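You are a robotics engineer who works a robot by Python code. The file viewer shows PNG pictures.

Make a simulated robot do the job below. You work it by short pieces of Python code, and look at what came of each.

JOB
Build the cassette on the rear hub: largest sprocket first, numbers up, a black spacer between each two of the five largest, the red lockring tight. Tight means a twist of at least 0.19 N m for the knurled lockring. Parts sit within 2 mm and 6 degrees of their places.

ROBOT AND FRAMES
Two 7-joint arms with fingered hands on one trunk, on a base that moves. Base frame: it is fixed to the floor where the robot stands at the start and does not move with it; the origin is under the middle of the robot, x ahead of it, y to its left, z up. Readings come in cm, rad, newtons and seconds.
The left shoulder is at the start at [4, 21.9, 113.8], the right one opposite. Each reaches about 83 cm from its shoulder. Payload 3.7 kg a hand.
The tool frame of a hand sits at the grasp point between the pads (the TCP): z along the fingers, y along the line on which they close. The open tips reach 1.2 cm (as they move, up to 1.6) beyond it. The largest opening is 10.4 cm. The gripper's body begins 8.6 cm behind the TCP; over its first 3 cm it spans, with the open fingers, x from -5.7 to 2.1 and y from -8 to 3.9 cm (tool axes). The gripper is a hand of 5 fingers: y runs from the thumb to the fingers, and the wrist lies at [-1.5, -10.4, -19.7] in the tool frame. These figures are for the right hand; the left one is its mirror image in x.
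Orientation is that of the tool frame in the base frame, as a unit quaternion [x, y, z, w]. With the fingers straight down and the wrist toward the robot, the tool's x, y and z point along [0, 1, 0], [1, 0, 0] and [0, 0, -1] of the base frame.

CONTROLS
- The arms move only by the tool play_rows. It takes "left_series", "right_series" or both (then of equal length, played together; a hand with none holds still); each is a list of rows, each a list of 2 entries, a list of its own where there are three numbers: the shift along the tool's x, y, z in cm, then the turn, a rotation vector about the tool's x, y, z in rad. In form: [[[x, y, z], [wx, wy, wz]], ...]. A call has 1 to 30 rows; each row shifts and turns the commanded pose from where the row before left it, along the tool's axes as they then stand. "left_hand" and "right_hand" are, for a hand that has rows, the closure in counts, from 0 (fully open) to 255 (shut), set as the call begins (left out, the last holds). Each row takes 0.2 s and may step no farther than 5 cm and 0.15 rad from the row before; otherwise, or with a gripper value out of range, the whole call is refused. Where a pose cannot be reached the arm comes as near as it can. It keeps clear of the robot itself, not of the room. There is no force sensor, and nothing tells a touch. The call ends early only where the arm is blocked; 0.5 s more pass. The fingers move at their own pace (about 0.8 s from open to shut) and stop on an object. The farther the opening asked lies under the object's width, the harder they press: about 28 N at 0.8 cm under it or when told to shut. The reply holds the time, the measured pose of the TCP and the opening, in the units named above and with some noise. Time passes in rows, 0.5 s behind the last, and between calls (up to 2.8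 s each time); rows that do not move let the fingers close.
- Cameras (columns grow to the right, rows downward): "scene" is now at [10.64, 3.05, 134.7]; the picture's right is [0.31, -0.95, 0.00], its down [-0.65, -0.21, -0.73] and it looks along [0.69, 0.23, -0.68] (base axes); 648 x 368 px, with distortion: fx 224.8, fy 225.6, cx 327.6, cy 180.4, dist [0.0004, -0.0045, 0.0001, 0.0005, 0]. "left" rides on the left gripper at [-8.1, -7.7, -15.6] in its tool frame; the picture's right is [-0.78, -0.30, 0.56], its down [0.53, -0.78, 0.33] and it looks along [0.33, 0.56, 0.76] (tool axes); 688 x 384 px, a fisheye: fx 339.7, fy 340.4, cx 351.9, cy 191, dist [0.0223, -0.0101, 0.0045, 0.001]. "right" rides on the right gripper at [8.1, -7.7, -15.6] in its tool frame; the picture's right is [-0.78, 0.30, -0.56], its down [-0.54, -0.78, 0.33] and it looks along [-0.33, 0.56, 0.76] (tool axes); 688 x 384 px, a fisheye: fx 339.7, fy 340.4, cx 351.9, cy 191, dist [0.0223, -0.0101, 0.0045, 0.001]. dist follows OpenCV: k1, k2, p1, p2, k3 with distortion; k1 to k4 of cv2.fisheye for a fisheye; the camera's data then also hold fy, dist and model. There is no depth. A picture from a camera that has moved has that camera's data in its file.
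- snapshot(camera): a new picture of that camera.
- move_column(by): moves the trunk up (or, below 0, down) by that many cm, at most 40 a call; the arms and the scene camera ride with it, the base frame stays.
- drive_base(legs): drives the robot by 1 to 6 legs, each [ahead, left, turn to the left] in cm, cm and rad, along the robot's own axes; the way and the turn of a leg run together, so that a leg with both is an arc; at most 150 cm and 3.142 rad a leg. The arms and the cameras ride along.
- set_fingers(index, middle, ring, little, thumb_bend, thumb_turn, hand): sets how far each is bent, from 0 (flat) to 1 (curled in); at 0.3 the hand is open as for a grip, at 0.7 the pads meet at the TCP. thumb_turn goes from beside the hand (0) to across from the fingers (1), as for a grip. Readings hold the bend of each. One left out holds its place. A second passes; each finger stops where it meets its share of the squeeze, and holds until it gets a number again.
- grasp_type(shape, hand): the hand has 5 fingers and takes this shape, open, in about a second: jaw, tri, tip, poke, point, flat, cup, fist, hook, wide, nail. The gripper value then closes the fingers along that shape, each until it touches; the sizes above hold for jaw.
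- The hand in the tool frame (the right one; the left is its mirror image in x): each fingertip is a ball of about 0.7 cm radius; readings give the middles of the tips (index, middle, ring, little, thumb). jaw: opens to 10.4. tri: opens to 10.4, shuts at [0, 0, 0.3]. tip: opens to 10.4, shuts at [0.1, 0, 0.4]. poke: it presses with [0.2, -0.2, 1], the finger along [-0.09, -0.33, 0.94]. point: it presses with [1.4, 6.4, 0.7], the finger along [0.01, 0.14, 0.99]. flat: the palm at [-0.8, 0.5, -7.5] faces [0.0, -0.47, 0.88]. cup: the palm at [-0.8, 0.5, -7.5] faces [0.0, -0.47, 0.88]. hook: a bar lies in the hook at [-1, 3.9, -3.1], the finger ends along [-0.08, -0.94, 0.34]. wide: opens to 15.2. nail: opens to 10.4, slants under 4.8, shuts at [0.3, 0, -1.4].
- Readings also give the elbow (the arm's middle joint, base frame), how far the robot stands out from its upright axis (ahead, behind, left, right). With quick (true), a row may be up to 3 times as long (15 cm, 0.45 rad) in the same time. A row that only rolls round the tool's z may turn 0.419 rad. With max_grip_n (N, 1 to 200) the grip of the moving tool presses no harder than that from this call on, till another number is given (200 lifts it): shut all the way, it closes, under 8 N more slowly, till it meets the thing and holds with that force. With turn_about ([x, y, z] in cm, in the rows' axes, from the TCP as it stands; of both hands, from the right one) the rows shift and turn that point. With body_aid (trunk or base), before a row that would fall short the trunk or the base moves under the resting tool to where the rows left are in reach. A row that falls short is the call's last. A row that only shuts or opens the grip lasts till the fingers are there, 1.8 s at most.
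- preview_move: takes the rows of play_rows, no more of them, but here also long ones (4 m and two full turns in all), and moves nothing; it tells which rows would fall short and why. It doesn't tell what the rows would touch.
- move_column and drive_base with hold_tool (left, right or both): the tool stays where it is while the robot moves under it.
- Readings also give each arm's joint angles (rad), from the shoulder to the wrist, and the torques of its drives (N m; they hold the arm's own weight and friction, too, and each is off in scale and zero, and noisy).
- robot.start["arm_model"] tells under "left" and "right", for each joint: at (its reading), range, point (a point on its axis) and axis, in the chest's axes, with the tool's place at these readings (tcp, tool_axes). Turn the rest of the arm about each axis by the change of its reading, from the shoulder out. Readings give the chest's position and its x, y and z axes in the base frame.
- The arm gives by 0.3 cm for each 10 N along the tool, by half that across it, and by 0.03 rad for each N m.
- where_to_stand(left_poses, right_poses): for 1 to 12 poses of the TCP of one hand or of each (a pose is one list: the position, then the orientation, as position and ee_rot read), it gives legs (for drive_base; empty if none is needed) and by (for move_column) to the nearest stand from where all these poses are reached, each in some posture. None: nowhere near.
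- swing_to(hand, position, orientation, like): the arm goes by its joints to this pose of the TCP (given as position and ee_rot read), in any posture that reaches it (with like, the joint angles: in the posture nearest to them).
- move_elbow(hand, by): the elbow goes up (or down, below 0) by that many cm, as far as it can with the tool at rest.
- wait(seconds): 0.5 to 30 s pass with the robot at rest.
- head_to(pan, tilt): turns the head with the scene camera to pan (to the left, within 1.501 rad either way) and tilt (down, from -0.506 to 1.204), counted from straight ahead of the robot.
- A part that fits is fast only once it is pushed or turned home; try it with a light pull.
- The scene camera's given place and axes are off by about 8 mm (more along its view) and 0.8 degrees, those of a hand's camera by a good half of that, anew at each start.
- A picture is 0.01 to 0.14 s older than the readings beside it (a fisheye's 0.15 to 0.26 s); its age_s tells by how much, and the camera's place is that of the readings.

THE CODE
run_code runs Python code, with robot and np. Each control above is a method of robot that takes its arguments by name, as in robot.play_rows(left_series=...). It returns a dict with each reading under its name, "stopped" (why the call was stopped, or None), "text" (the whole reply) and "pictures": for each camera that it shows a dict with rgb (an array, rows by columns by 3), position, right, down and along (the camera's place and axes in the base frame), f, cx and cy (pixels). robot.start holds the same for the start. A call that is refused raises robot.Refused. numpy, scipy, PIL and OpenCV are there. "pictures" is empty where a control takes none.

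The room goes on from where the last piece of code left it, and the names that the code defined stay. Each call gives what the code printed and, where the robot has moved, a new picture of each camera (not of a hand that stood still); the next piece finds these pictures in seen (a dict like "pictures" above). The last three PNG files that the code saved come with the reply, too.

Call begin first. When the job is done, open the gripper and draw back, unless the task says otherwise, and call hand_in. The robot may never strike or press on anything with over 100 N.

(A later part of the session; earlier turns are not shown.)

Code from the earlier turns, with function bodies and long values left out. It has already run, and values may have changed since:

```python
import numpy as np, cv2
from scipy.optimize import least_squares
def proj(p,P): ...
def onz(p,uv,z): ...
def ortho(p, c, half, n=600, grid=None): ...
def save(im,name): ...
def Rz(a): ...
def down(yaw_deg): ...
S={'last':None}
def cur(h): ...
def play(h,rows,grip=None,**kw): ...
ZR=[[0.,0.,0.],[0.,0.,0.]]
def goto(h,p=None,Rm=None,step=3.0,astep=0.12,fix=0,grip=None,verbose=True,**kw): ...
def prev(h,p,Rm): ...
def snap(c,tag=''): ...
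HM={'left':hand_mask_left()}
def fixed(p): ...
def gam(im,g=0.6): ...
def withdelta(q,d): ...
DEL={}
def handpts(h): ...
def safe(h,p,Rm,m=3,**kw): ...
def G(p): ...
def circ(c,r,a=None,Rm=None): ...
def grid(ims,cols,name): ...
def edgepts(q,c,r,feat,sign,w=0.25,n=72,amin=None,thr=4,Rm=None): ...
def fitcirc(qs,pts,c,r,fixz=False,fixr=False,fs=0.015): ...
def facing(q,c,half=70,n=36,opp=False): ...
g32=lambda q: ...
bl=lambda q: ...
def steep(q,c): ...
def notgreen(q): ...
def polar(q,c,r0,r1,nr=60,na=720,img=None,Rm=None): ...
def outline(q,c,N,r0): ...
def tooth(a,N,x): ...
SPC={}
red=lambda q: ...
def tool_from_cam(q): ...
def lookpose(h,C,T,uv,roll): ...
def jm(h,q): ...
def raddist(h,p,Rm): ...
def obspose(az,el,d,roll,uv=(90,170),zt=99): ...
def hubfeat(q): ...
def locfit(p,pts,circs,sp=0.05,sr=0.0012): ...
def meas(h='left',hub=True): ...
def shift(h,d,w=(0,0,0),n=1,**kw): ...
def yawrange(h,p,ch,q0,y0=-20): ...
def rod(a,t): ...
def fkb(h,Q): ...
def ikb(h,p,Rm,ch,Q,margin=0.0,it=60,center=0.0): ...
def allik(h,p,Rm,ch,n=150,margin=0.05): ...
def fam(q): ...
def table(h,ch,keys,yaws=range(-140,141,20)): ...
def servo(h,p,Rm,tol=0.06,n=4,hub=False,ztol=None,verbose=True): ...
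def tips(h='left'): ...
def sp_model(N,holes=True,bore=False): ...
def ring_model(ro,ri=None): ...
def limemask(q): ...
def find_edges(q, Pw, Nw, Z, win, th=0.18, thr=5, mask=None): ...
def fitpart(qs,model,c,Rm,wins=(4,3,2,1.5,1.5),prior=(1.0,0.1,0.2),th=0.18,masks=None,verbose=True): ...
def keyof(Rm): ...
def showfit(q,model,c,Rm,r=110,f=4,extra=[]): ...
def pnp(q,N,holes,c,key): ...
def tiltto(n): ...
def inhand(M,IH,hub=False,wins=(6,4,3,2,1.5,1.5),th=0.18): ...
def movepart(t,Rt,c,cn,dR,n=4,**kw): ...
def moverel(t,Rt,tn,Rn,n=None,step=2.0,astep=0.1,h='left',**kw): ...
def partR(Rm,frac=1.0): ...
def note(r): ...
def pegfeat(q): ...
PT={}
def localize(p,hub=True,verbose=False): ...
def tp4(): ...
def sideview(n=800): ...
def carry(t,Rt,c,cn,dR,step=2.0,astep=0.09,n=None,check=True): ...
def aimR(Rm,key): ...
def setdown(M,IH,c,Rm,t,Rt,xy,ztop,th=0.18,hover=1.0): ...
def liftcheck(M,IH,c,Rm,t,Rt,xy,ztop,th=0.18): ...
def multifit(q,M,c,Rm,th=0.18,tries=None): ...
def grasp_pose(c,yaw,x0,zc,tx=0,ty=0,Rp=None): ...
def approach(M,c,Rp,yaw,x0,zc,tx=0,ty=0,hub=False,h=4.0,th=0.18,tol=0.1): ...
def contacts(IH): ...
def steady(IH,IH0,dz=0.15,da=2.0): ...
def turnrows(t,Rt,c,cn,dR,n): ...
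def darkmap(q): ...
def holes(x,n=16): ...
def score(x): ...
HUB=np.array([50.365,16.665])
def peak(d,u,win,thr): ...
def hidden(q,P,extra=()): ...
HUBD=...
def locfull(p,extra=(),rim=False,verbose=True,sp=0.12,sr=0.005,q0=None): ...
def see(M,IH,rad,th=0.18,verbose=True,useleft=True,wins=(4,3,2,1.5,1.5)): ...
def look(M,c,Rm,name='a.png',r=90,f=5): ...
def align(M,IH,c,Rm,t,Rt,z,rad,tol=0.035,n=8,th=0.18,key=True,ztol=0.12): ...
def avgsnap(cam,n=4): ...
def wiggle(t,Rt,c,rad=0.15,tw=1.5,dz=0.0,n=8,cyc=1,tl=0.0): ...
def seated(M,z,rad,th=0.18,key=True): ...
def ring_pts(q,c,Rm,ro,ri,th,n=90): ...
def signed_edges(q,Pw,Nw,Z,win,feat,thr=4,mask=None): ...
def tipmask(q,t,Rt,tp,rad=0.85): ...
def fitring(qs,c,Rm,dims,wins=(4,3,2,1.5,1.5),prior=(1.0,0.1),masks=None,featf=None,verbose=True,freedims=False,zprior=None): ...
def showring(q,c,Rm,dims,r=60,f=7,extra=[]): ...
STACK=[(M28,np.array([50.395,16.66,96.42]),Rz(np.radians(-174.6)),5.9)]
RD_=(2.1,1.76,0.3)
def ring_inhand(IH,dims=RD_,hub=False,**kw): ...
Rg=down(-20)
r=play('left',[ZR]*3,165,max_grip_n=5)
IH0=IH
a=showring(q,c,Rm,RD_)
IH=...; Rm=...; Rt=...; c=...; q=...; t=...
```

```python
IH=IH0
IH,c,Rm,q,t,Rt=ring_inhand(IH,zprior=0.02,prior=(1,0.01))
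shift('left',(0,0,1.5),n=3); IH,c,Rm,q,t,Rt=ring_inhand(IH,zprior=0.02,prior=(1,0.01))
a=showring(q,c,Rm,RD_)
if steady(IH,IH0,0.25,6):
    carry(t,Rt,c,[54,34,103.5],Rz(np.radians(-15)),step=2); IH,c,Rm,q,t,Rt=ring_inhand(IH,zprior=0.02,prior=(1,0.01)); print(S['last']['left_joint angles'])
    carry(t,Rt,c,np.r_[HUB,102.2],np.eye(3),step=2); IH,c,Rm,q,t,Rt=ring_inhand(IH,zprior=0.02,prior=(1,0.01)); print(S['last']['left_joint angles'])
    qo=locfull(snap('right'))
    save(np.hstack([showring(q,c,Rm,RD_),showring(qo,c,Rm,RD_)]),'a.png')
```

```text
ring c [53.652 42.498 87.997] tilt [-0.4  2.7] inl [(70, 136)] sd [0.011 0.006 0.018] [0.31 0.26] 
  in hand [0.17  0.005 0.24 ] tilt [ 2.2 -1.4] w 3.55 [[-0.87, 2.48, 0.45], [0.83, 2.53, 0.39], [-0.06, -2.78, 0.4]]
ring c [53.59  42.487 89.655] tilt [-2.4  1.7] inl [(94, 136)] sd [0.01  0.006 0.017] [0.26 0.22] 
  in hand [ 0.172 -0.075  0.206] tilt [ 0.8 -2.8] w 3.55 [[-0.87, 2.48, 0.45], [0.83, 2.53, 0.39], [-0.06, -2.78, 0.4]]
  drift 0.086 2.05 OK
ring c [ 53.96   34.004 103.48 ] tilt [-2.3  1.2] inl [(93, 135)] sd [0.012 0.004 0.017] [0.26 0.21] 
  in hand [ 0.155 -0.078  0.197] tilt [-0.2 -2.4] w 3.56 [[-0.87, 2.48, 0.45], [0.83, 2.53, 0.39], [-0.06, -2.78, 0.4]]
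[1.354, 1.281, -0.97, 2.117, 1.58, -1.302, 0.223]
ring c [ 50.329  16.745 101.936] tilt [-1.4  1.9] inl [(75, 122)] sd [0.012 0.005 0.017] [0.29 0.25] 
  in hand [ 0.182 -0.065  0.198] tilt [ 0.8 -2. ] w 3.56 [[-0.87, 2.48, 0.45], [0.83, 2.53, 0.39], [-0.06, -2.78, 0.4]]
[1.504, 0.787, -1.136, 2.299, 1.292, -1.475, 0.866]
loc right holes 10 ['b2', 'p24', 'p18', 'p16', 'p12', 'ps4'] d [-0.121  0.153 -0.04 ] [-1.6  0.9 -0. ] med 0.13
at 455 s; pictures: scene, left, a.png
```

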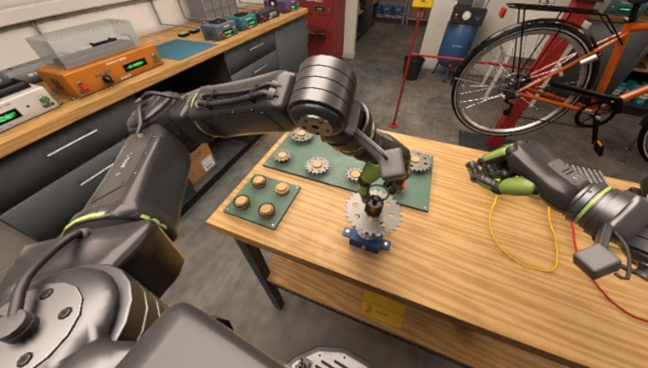

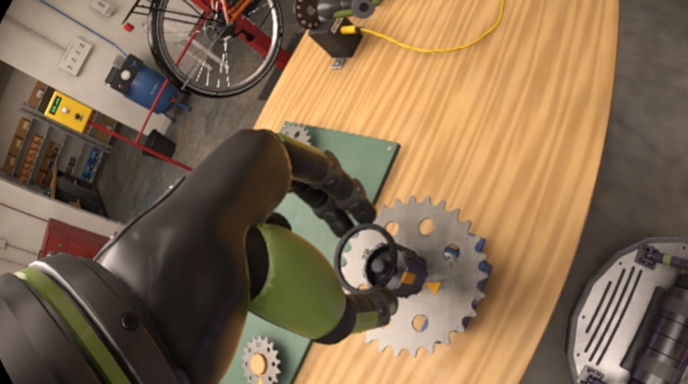

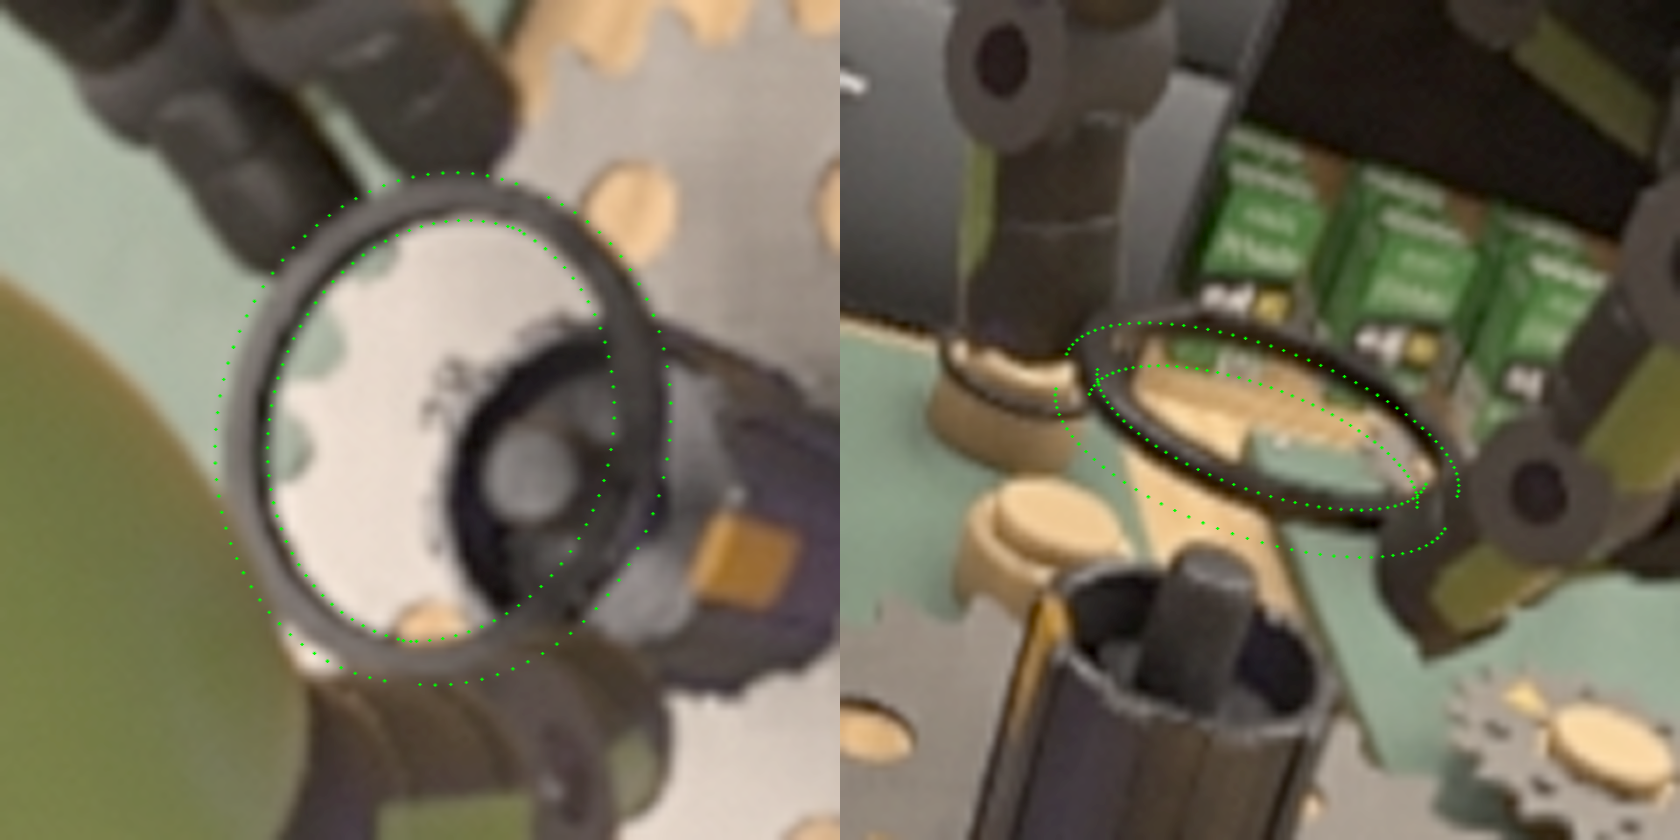

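```python
def stack_edges(q,extra,mask,win):
    out=[]
    for i,(Mk,ck,Rk,rad) in enumerate(STACK):
        P,Nn=Mk; Pw=ck+P@Rk.T; ex=[(a[1],a[3]) for a in STACK[i+1:]]+list(extra)+HUBD[2:5]
        vis=np.ones(len(Pw),bool)
        for cc,rr in ex:
            if cc[2]>ck[2]+0.05:
                s=(cc[2]-ck[2])/(q['position'][2]-ck[2]); X_=Pw+(q['position']-Pw)*s; vis&=np.linalg.norm(X_[:,:2]-cc[:2],axis=1)>rr+0.12
        e,n2,ok,wall,g=find_edges(q,Pw,Nn@Rk.T,Rk[:,2],win,0.18,mask=mask); ok&=vis
        out.append((Pw[ok],e[ok],n2[ok],wall[ok],np.clip(g[ok]/20,0.3,1)/(0.25+0.5*wall[ok])))
    return [np.concatenate(a) for a in zip(*out)]
def locstack(p,extra=(),mask=None,rim=False,sp=0.12,sr=0.004,verbose=False,wgt=0.35):
    q=locfull(p,extra,rim=False,verbose=False,sp=sp,sr=sr); d=DEL[p['id']].copy(); q0=fixed(p)
    mask=limemask(q) if mask is None else mask
    if p['cam']=='right': mask=mask|(HM['right']>0)
    keep={}
    global locfit
    orig=locfit
    def grab(p_,pts,circs,*a): keep['pts']=pts; keep['circs']=circs; return orig(p_,pts,circs,*a)
    locfit=grab
    try: locfull(p,extra,rim=rim,verbose=False,sp=sp,sr=sr,q0=d)
    finally: locfit=orig
    pts,circs=keep['pts'],keep['circs']
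    for win in (4,2.5,1.5):
        Pw,e,n2,wall,w=stack_edges(q,extra,mask,win)
        def f(d):
            qq=withdelta(q0,d); out=[d[:3]/sp,d[3:]/sr]
            if pts:
                r=(proj(qq,[P for P,u in pts])-np.array([u for P,u in pts])).ravel()/0.2; out.append(np.sign(r)*1.5*np.sqrt(np.log1p((r/1.5)**2)))
            for c,r_,uv,sg in circs:
                if len(uv): r=(np.linalg.norm(onz(qq,uv,c[2])[:,:2]-c[:2],axis=1)-r_)/sg; out.append(np.sign(r)*np.sqrt(np.log1p(r**2)))
            r=(((e-proj(qq,Pw))*n2).sum(1)-0.25*wall)*w; s=max(win/1.5,1); out.append(wgt**0.5*np.sign(r)*s*np.sqrt(np.log1p((r/s)**2)))
            return np.concatenate(out)
        d=least_squares(f,d,x_scale=[1,1,1,.03,.03,.03]).x; q=withdelta(q0,d)
    r=((e-proj(q,Pw))*n2).sum(1)-0.25*wall
    if verbose: print('locstack',p['cam'],len(pts),len(circs),'inl',(np.abs(r)<0.5).sum(),len(r),d[:3],(d[3:]*1000).round(1))
    DEL[p['id']]=d; return q
def seering(IH,dims=RD_,verbose=True,featf=None,wins=(4,3,2,1.5,1.5),prior=(0.3,0.04)):
    pl=snap('left'); pr=snap('right')
    t,Rt=tool_from_cam(fixed(pl)); c=t+Rt@IH[0]; ex=[(c,dims[0])]
    ml=tipmask(fixed(pl),t,Rt,tips())
    ql=locstack(pl,ex,ml,sp=0.08,sr=0.003,verbose=verbose>1); t,Rt=tool_from_cam(ql)
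    qo=locstack(pr,ex,verbose=verbose>1); mr=tipmask(qo,t,Rt,tips(),0.75)
    c1=t+Rt@IH[0]
    c,Rm=fitring([ql,qo],c1,Rt@IH[1],dims,masks=[ml,mr],featf=featf,wins=wins,prior=prior,verbose=verbose>1)
    IH=(Rt.T@(c-t),Rt.T@Rm); S['ql'],S['qo']=ql,qo
    if verbose: print('off',(c[:2]-HUB).round(3),'z %.2f'%c[2],'tilt',np.degrees(Rm[:2,2]).round(1),'| in hand',IH[0].round(2),np.degrees(IH[1][:2,2]).round(1),'inl',S['inl'],'w',S['last']['left_width'])
    return IH,c,Rm,t,Rt
def lookring(c,Rm,dims=RD_,name='a.png'):
    hubc=[circ(np.r_[HUB,99.42],1.455)]
    save(np.hstack([showring(S['ql'],c,Rm,dims,extra=hubc),showring(S['qo'],c,Rm,dims,extra=hubc)]),name)
IH,c,Rm,t,Rt=seering(IH,verbose=2,wins=(6,5,4,3,2,1.5,1.5)); IH,c,Rm,t,Rt=seering(IH,verbose=2); lookring(c,Rm)
```

```text
locstack left 1 1 inl 137 214 [-0.037 -0.146  0.255] [-0.3 -4.1 -1.5]
locstack right 11 5 inl 116 230 [-0.122  0.157 -0.073] [-1.1  0.5 -0. ]
ring c [ 50.373  16.555 102.252] tilt [-0.6  0.6] inl [(70, 119), (57, 98)] sd [0.005 0.004 0.005] [0.16 0.17] 
off [ 0.008 -0.11 ] z 102.25 tilt [-0.6  0.6] | in hand [ 0.17 -0.04  0.18] [ 0.3 -0.4] inl [70, 57] w 3.56
locstack left 1 1 inl 138 213 [-0.039 -0.145  0.257] [-0.4 -4.1 -1.7]
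locstack right 11 5 inl 121 233 [-0.111  0.16  -0.073] [-1.1  1.  -0. ]
ring c [ 50.373  16.552 102.253] tilt [-0.6  0.6] inl [(69, 120), (56, 101)] sd [0.005 0.004 0.005] [0.15 0.17] 
off [ 0.008 -0.113] z 102.25 tilt [-0.6  0.6] | in hand [ 0.17 -0.04  0.18] [ 0.3 -0.4] inl [69, 56] w 3.56
at 455 s; pictures: a.png
```

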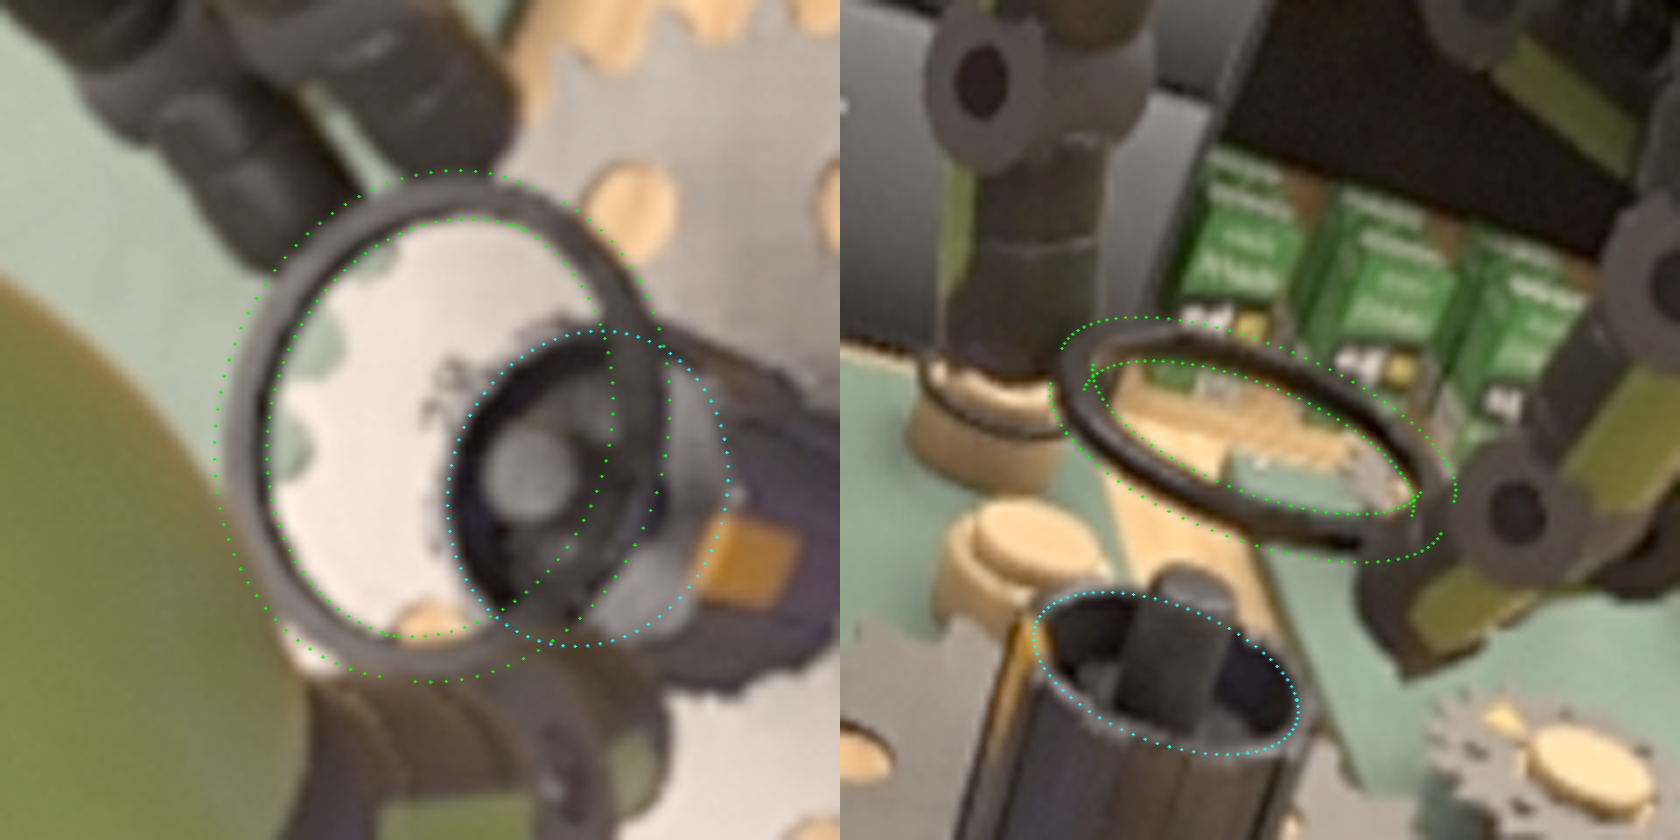

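```python
ql,qo=S['ql'],S['qo']
fitring([ql,qo],c,Rm,RD_,masks=[tipmask(ql,t,Rt,tips()),tipmask(qo,t,Rt,tips(),0.75)],freedims=True,wins=(2,1.5,1.5))
```

```text
ring c [ 50.344  16.554 102.213] tilt [-0.2  1.5] inl [(108, 121), (85, 103)] sd [0.005 0.003 0.006] [0.13 0.14] (np.float64(2.0715184526288697), np.float64(1.7735051889058624), np.float64(0.2290835108866939))
at 455 s; pictures: none, as the robot has not moved
```

```python
RD_=(2.07,1.775,0.23)
def ralign(IH,c,Rm,t,Rt,z,dims=RD_,tol=0.04,n=7,ztol=0.13,**kw):
    for i in range(n):
        if np.linalg.norm(c[:2]-HUB)<tol and abs(c[2]-z)<ztol and np.linalg.norm(Rm[:2,2])<0.035: print('aligned'); break
        dR=partR(Rm) if np.linalg.norm(Rm[:2,2])>0.03 else np.eye(3)
        carry(t,Rt,c,np.r_[HUB,c[2]+(z-c[2])*0.8],dR,step=0.6,astep=0.04); IH,c,Rm,t,Rt=seering(IH,dims,**kw)
    return IH,c,Rm,t,Rt
IH,c,Rm,t,Rt=seering(IH,RD_)
carry(t,Rt,c,np.r_[HUB,100.8],partR(Rm),step=0.6); IH,c,Rm,t,Rt=seering(IH,RD_)
IH,c,Rm,t,Rt=ralign(IH,c,Rm,t,Rt,99.98)
IH0=IH
for i in range(5):
    carry(t,Rt,c,np.r_[HUB,c[2]-0.22],np.eye(3),n=1); IH,c,Rm,t,Rt=seering(IH,RD_)
    if c[2]<99.4 or IH[0][2]<IH0[0][2]-0.12 or np.linalg.norm(Rm[:2,2])>0.08: break
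lookring(c,Rm,RD_)
```

```text
off [-0.02 -0.11] z 102.21 tilt [-0.2  1.5] | in hand [ 0.15 -0.06  0.22] [ 1.3 -0.7] inl [110, 84] w 3.56
off [0.103 0.112] z 100.74 tilt [-0.3  0.1] | in hand [ 0.14 -0.08  0.2 ] [ 1.3 -0.9] inl [111, 110] w 3.56
off [-0.032 -0.012] z 100.14 tilt [-0.1 -0.3] | in hand [ 0.16 -0.05  0.21] [ 1.1 -0.3] inl [90, 110] w 3.56
off [-0.026 -0.026] z 100.09 tilt [-0.2 -0.4] | in hand [ 0.14 -0.07  0.22] [ 0.9 -0.6] inl [101, 104] w 3.56
aligned
off [0.037 0.016] z 99.76 tilt [-0.5 -0.1] | in hand [ 0.16 -0.06  0.24] [ 0.9 -1. ] inl [108, 101] w 3.56
off [0.017 0.051] z 99.74 tilt [-0.4 -0.1] | in hand [ 0.17 -0.05  0.25] [ 1.  -0.7] inl [96, 108] w 3.56
off [ 0.134 -0.025] z 99.47 tilt [ 3.7 -2.1] | in hand [0.21 0.05 0.21] [1.6 3.7] inl [69, 45] w 3.56
off [ 0.193 -0.015] z 99.26 tilt [ 5.2 -3.3] | in hand [0.36 0.13 0.26] [1.6 5.6] inl [44, 38] w 3.56
at 460 s; pictures: scene, left, a.png
```

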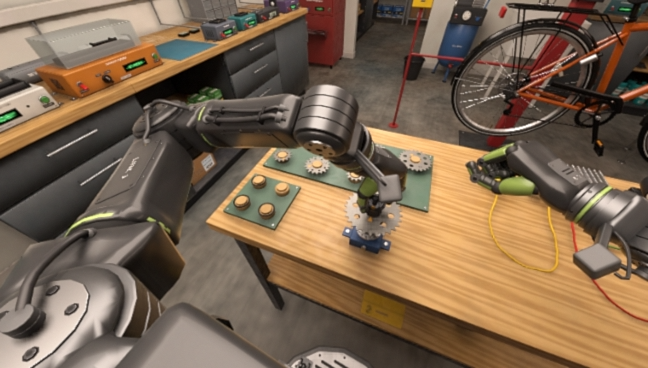

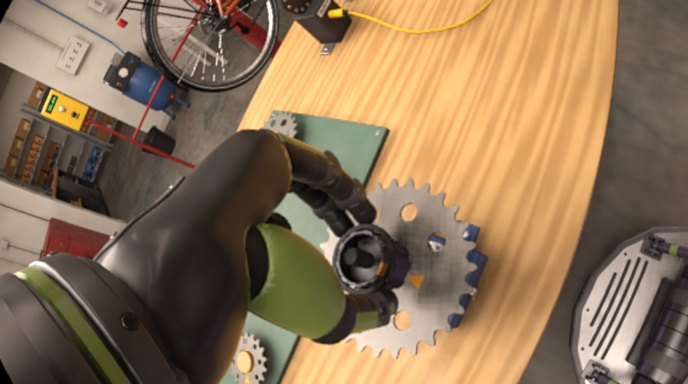

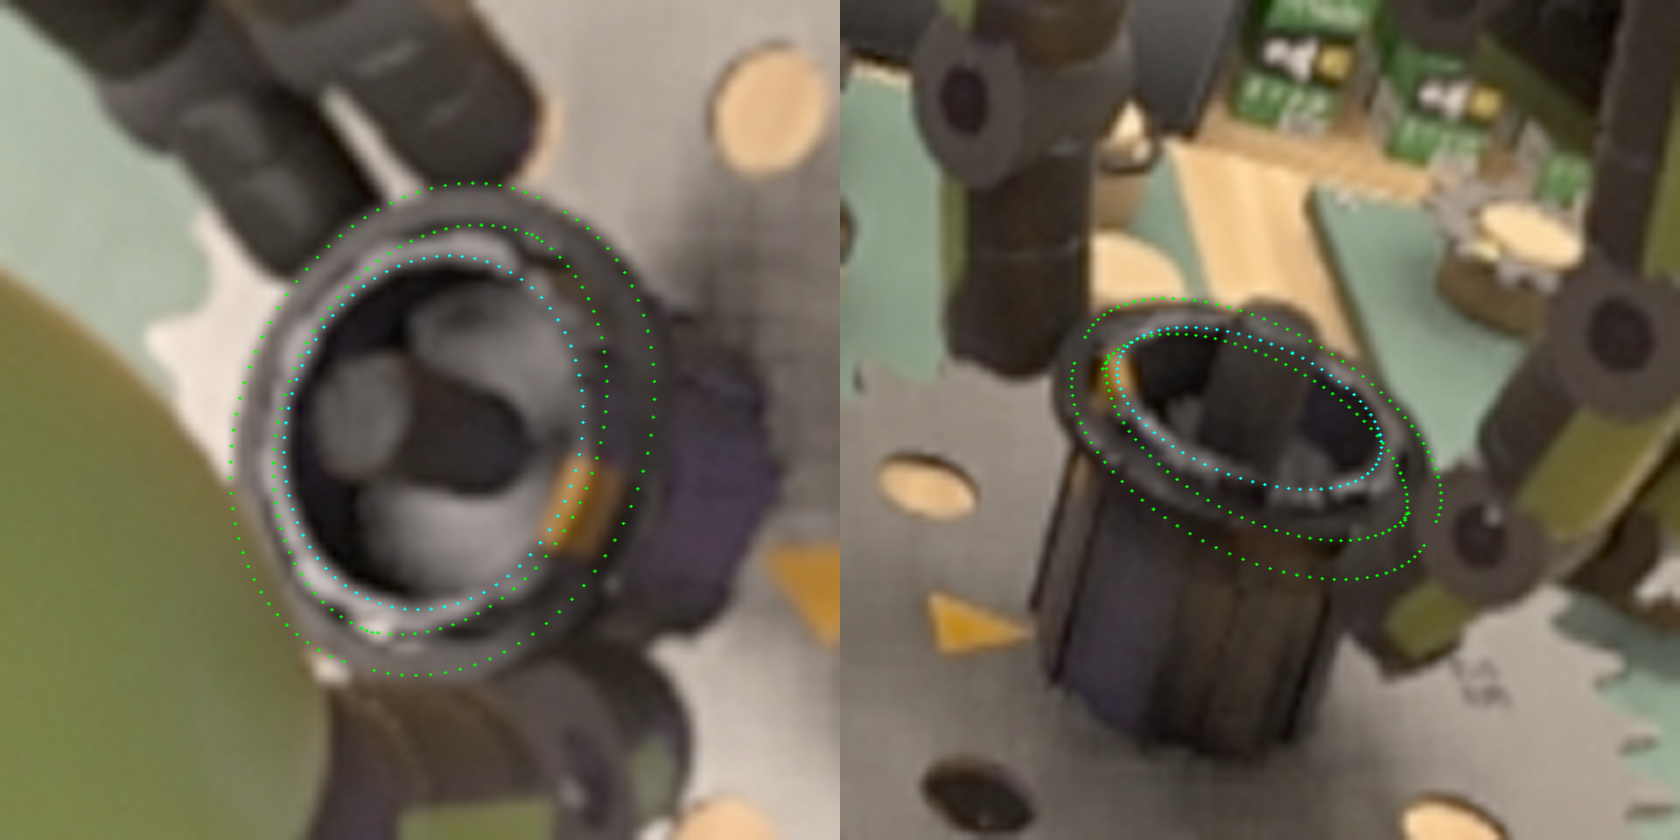

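```python
def toolnow(IH,rad):
    pl=snap('left'); t,Rt=tool_from_cam(fixed(pl)); c=t+Rt@IH[0]
    ql=locstack(pl,[(c,rad),(np.r_[HUB,99.4],1.8)],tipmask(fixed(pl),t,Rt,tips()),sp=0.12,sr=0.003); S['ql']=ql; t,Rt=tool_from_cam(ql)
    return t,Rt,t+Rt@IH[0]
IH=IH0
t,Rt,c=toolnow(IH,2.1); print(c)
for z in (98.7,98.1,97.6):
    shift('left',np.r_[HUB,z]-c,n=2); t,Rt,c=toolnow(IH,2.1); print(c,tips()[[0,1,4]].round(2).tolist())
S['qo']=locstack(snap('right'),[(c,2.1)]); lookring(c,Rt@IH[1],RD_)
```

```text
[50.268 16.593 99.315]
[50.286 16.721 98.536] [[-0.9, 2.35, 0.38], [0.84, 2.63, 0.42], [-0.13, -2.59, 0.25]]
[50.321 16.808 98.171] [[-0.84, 2.31, 0.41], [0.87, 2.39, 0.26], [-0.11, -2.61, 0.27]]
[50.43  16.613 97.585] [[-0.88, 2.45, 0.36], [0.84, 2.59, 0.42], [-0.03, -2.71, 0.32]]
at 462 s; pictures: scene, left, a.png
```

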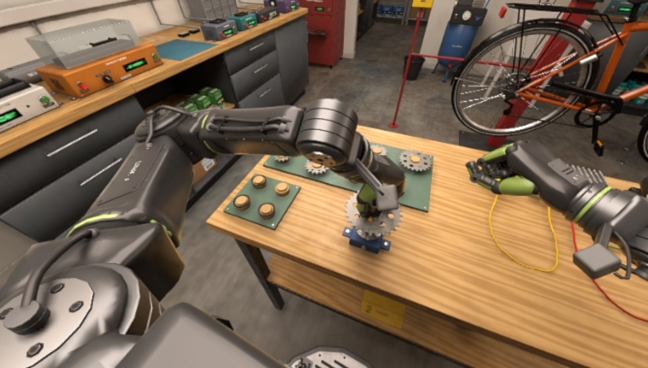

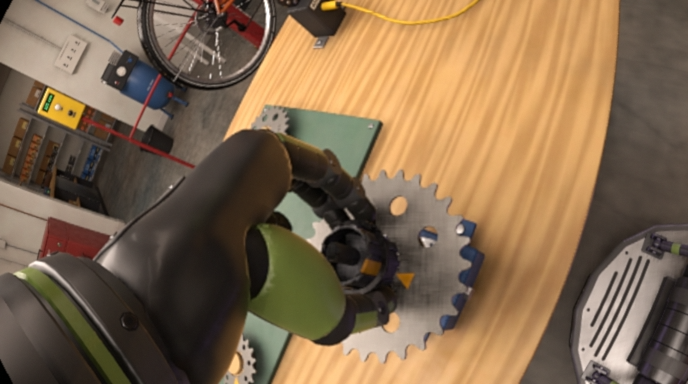

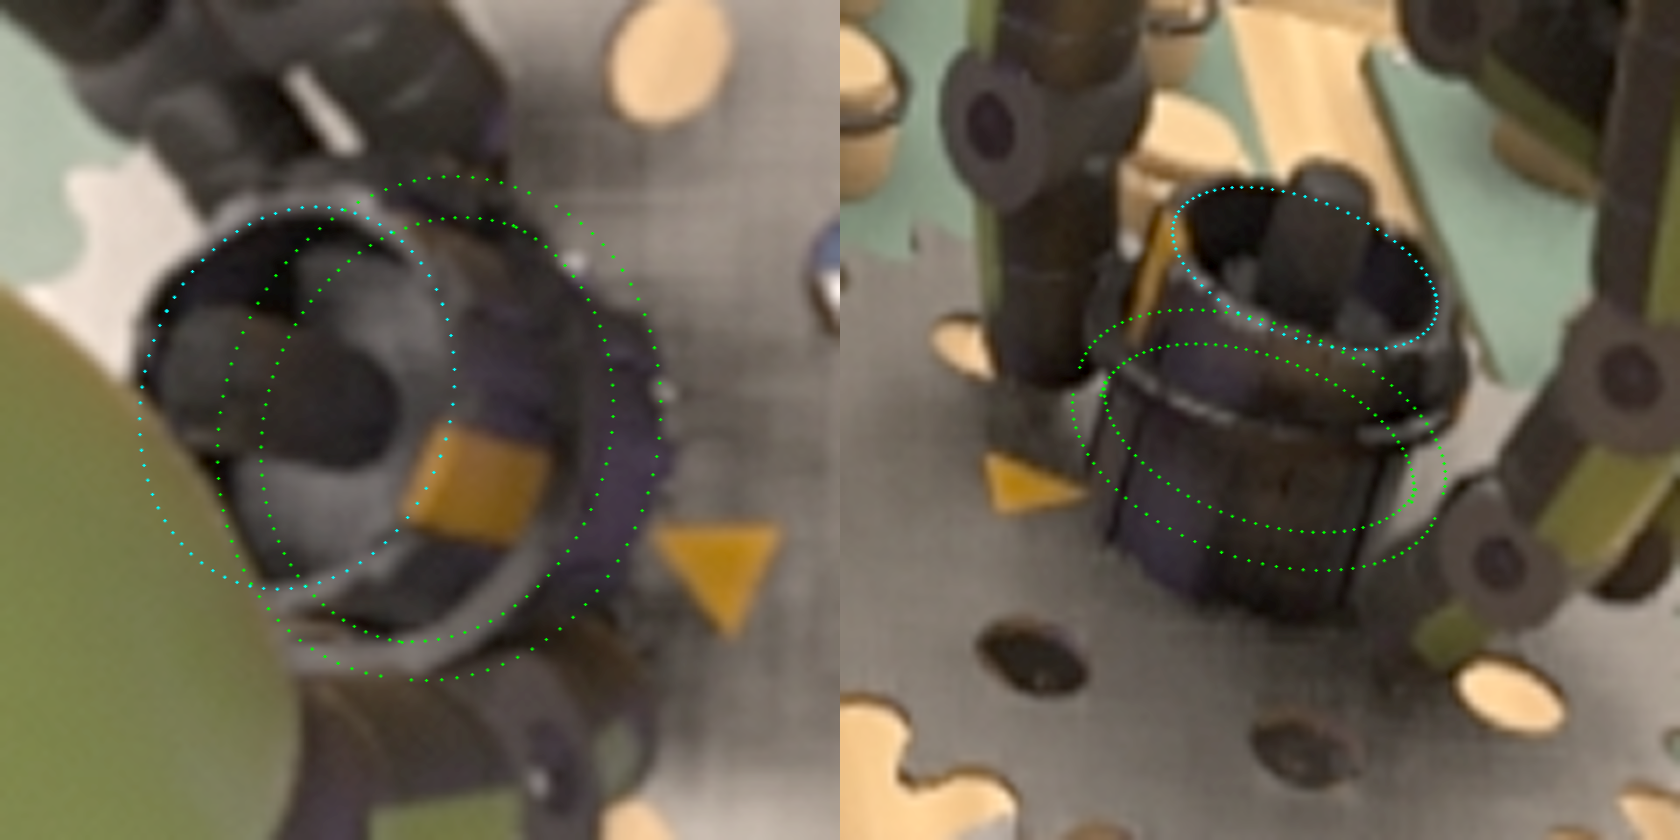

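```python
play('left',[ZR]*3,105); print(tp4())
S['qo']=locstack(snap('right'),[(c,2.1)]); t,Rt,_=toolnow(IH,2.1); lookring(np.r_[HUB,96.7],np.eye(3),RD_)
```

```text
[[-0.94, 3.81, 0.35], [0.83, 3.85, 0.33], [2.51, -0.66, -5.64], [0.0, -3.94, 0.23]]
at 464 s; pictures: scene, left, a.png
```

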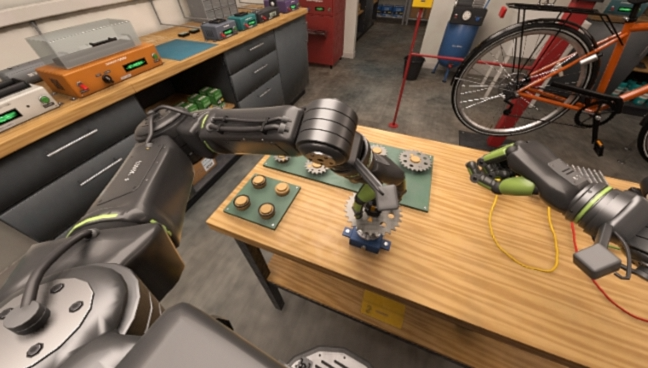

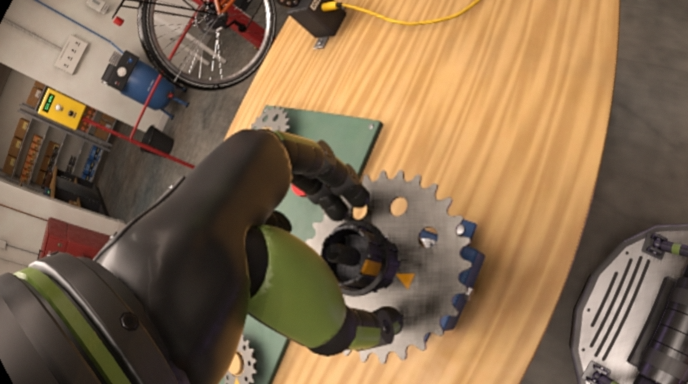

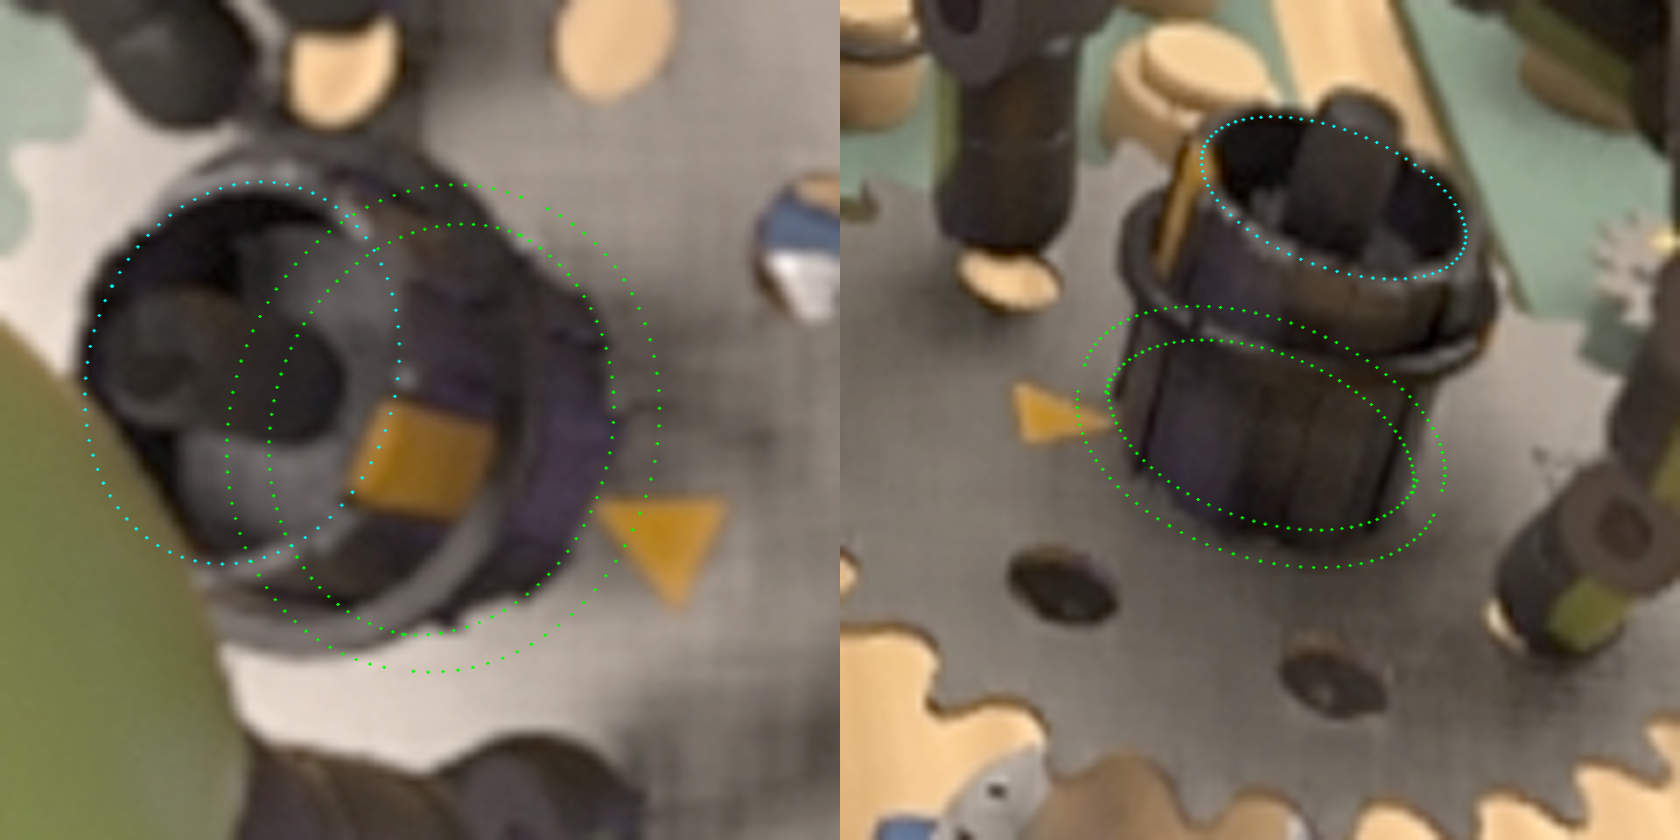

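```python
shift('left',(0,0,5),n=4)
t,Rt,_=toolnow(IH,2.1); S['qo']=locstack(snap('right'))
best=[]
for az in (300,340,20):
    for z in (98.3,98.7):
        R0=tiltto([-0.2*np.cos(np.radians(az)),-0.2*np.sin(np.radians(az)),1])
        c_,R_=fitring([S['ql'],S['qo']],np.r_[HUB,z],R0,RD_,masks=[tipmask(S['ql'],t,Rt,tips()),limemask(S['qo'])],prior=(0.02,0.2),zprior=1,wins=(3,2,1.5),verbose=False); best.append((sum(S['inl']),c_,R_))
best.sort(key=lambda b:-b[0])
for b in best: print(b[0],b[1],np.degrees(b[2][:2,2]).round(1))
lookring(best[0][1],best[0][2],RD_)
```

```text
136 [50.373 16.691 98.605] [-5.4  4.6]
104 [50.35  16.666 98.598] [-9.6 -0.2]
101 [50.43  16.698 98.249] [-3.2  8.2]
99 [50.427 16.7   98.243] [-3.6  8.3]
97 [50.284 16.659 98.704] [-4.  12.7]
87 [50.255 16.686 98.266] [-10.3  -7.5]
at 465 s; pictures: scene, left, a.png
```

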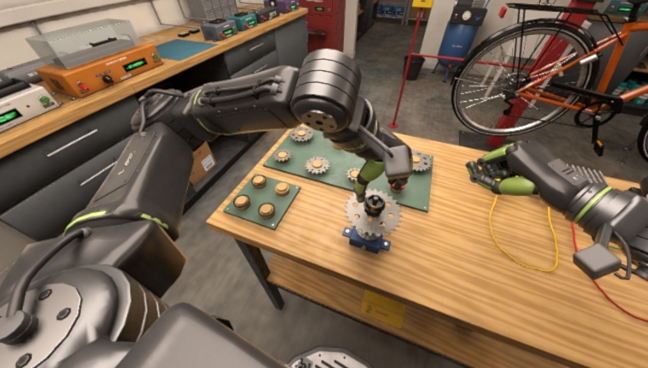

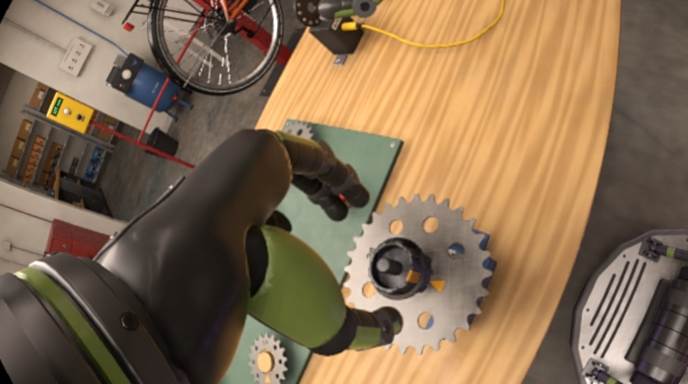

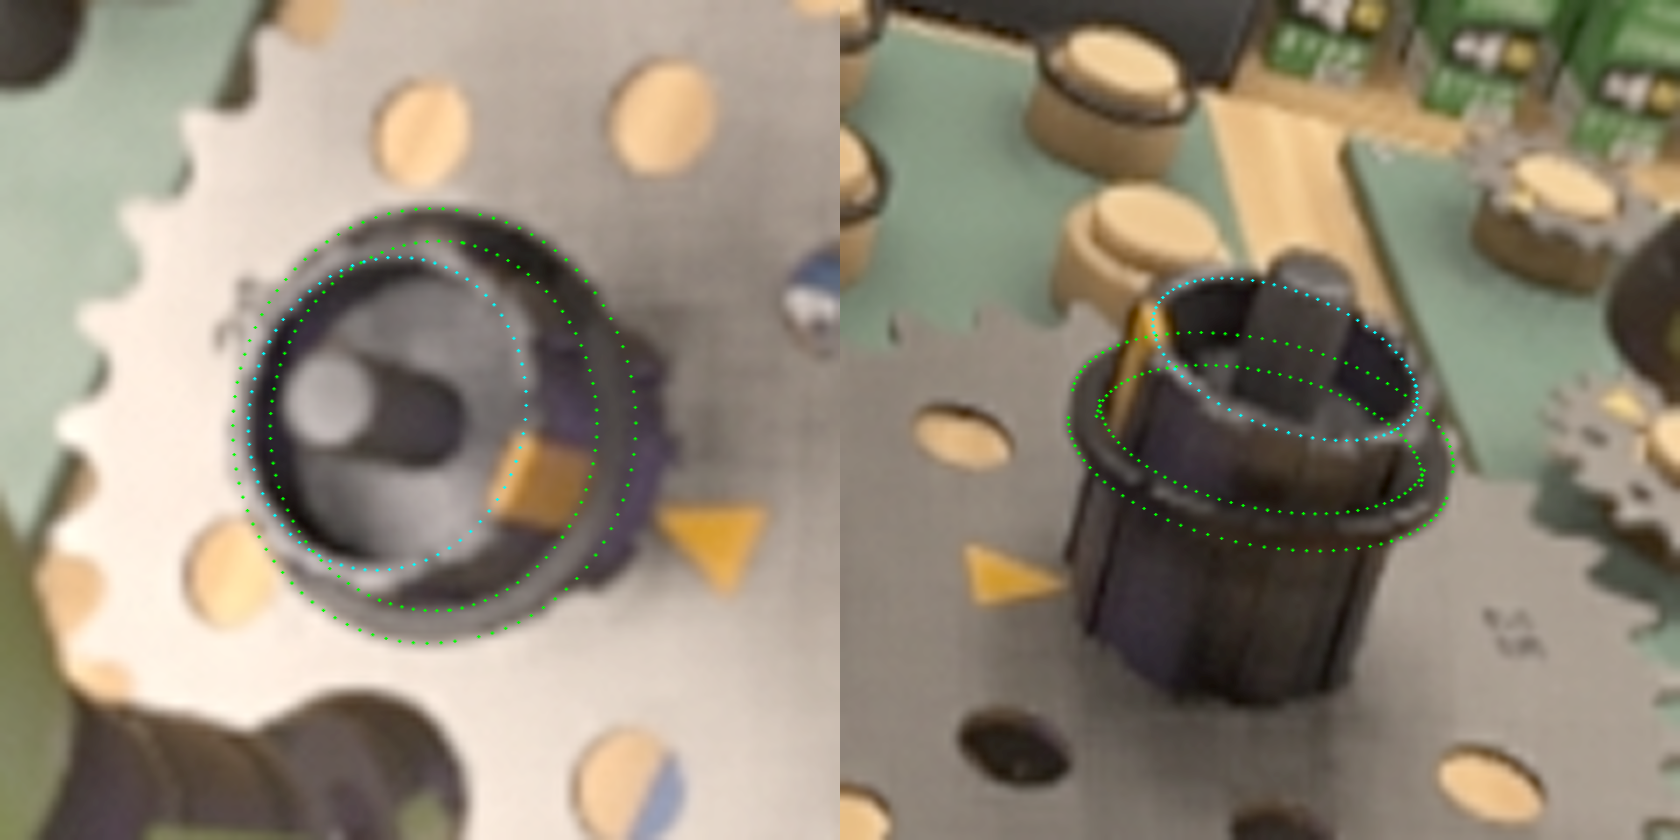

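```python
play('left',[ZR]*2,150); print(tp4())
def tapring(az,zc,push=0.35):
    Rg=down(az if az<90 else az-360); fy=tips()[[0,1],1].mean(); fz=tips()[[0,1],2].mean(); fx=tips()[[0,1],0].mean()
    base=np.r_[HUB,0]+Rg@[-fx,2.38-fy,0]; I0=(np.zeros(3),np.eye(3))
    for z in (101.3,100.3):
        for i in range(4):
            t,Rt,_=toolnow(I0,1); e=np.r_[base[:2],z+fz]-t
            if np.linalg.norm(e[:2])<0.09 and abs(e[2])<0.25: break
            moverel(t,Rt,t+e,Rg,step=0.8)
    for z in (zc+0.55,zc+0.55-push):
        t,Rt,_=toolnow(I0,1); moverel(t,Rt,np.r_[base[:2],z+fz],Rg,step=0.4)
    t,Rt,_=toolnow(I0,1); P=t+tips()@Rt.T; print('tips r',np.linalg.norm(P[:,:2]-HUB,axis=1)[[0,1,4]],'z',P[[0,1,4],2])
    S['qo']=locstack(snap('right'))
tapring(320,98.86); lookring(np.r_[HUB,96.7],np.eye(3),RD_)
```

```text
[[-0.86, 2.78, 0.35], [0.89, 2.93, 0.36], [2.49, -0.69, -5.59], [0.03, -2.98, 0.29]]
tips r [2.443 2.595 3.473] z [98.947 98.942 99.003]
at 471 s; pictures: scene, left, a.png
```

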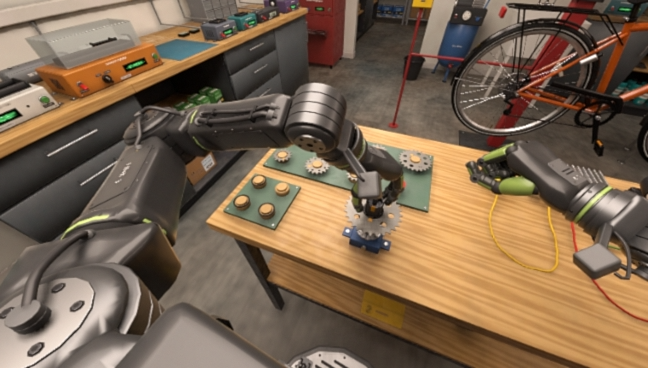

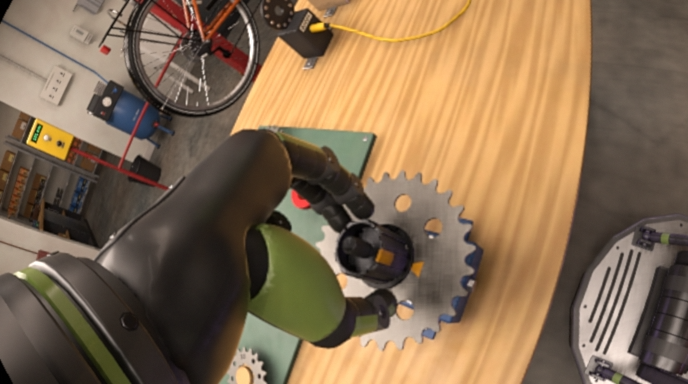

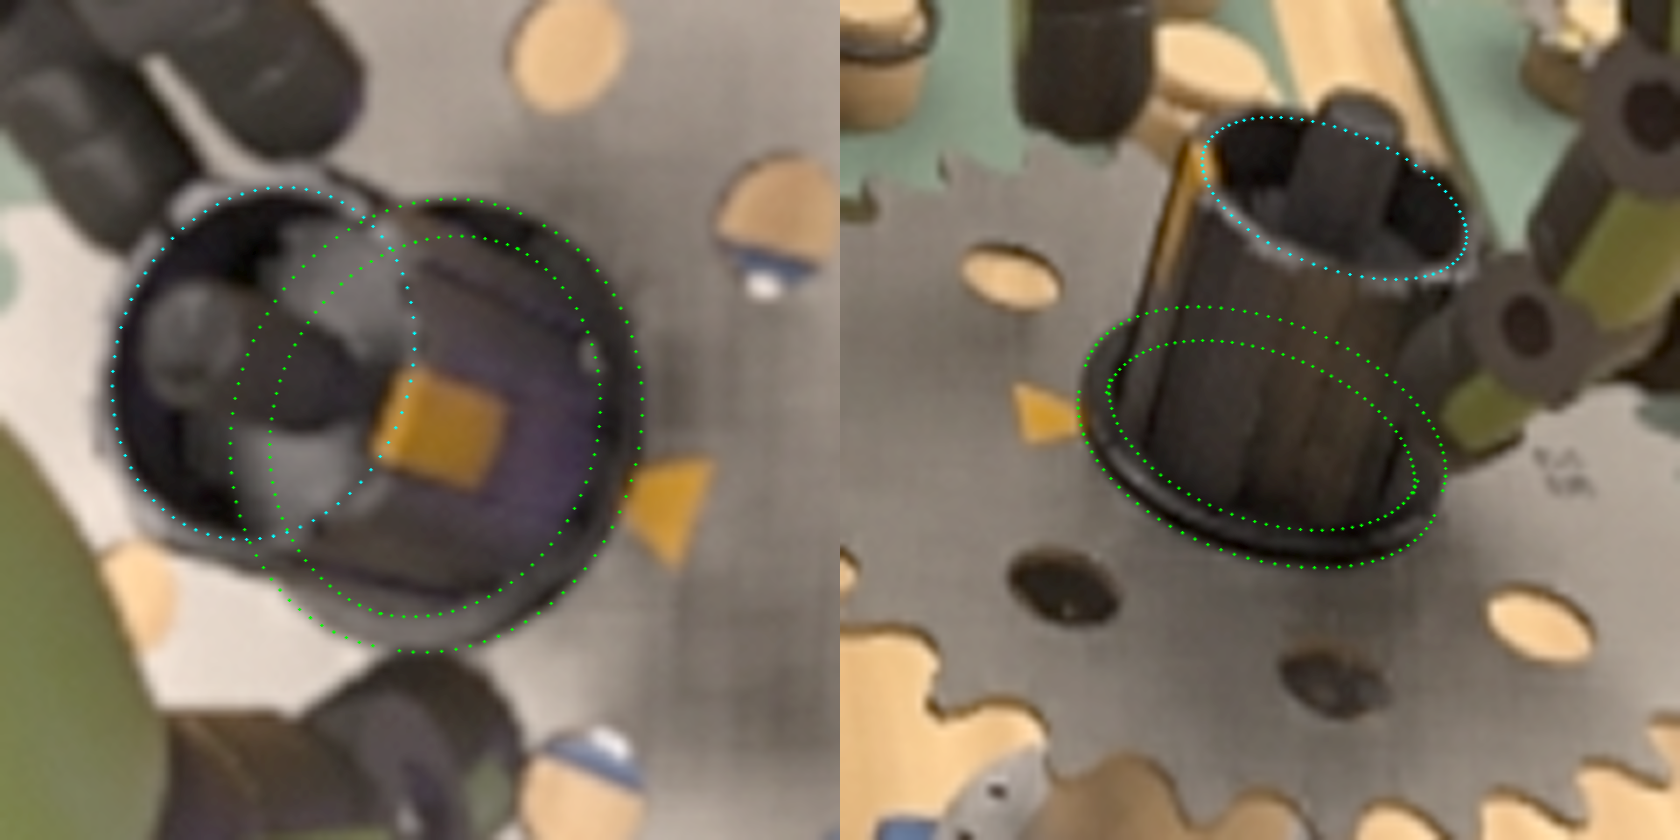

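```python
shift('left',(0,0,6),n=4)
def ringseated(z):
    t,Rt,_=toolnow((np.zeros(3),np.eye(3)),0.1); S['qo']=locstack(snap('right'))
    c,Rm=fitring([S['ql'],S['qo']],np.r_[HUB,z],np.eye(3),(RD_[0],None,RD_[2]),masks=[tipmask(S['ql'],t,Rt,tips()),limemask(S['qo'])],prior=(0.03,0.1),zprior=1,wins=(3,2,1.5))
    lookring(c,Rm,RD_); return c,Rm
ringseated(96.7)
note(robot.grasp_type(shape='wide',hand='left')); play('left',[ZR]*2,58,max_grip_n=6); print(tp4())
safe('left',(62,26,106),down(-30),m=2,verbose=False)
for y in (-27,-42): print(y,prev('left',(81.44,11.97,87.2),down(y)).split('\n')[0])
for y in (66,80): print(y,prev('left',(79.2,36.9,87.2),down(y)).split('\n')[0])
Hl=handpts('left'); Hr=handpts('right'); pr_,Rr_=cur('right'); A=np.array([81.4,12,88])+Hl[:,:3]@down(-42).T; B=pr_+Hr[:,:3]@Rr_.T
print('hands gap',(np.linalg.norm(A[:,None]-B[None],axis=2)-Hl[:,3:]-Hr[None,:,3]).min())
print('motor',onz(seen['scene'],[[492,185],[507,153]],85.4),onz(seen['scene'],[[507,153]],95))
```

```text
ring c [50.363 16.651 96.701] tilt [-0.2  0.5] inl [(59, 66), (63, 65)] sd [0.004 0.005 0.009] [0.28 0.24] 
[[-0.57, 6.5, -0.14], [1.06, 6.6, 0.12], [2.77, 6.67, -0.36], [-0.01, -6.47, -0.19]]
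NOT CLEAR (62, 26, 106) [15.1  1.6]
-27 every row is in reach
-42 every row is in reach
66 every row is in reach
80 every row is in reach
hands gap 5.609903145847991
motor [[ 83.695 -11.76   85.4  ]
 [102.563 -16.669  85.4  ]] [[ 86.578 -10.995  95.   ]]
at 475 s; pictures: scene, left, a.png
```

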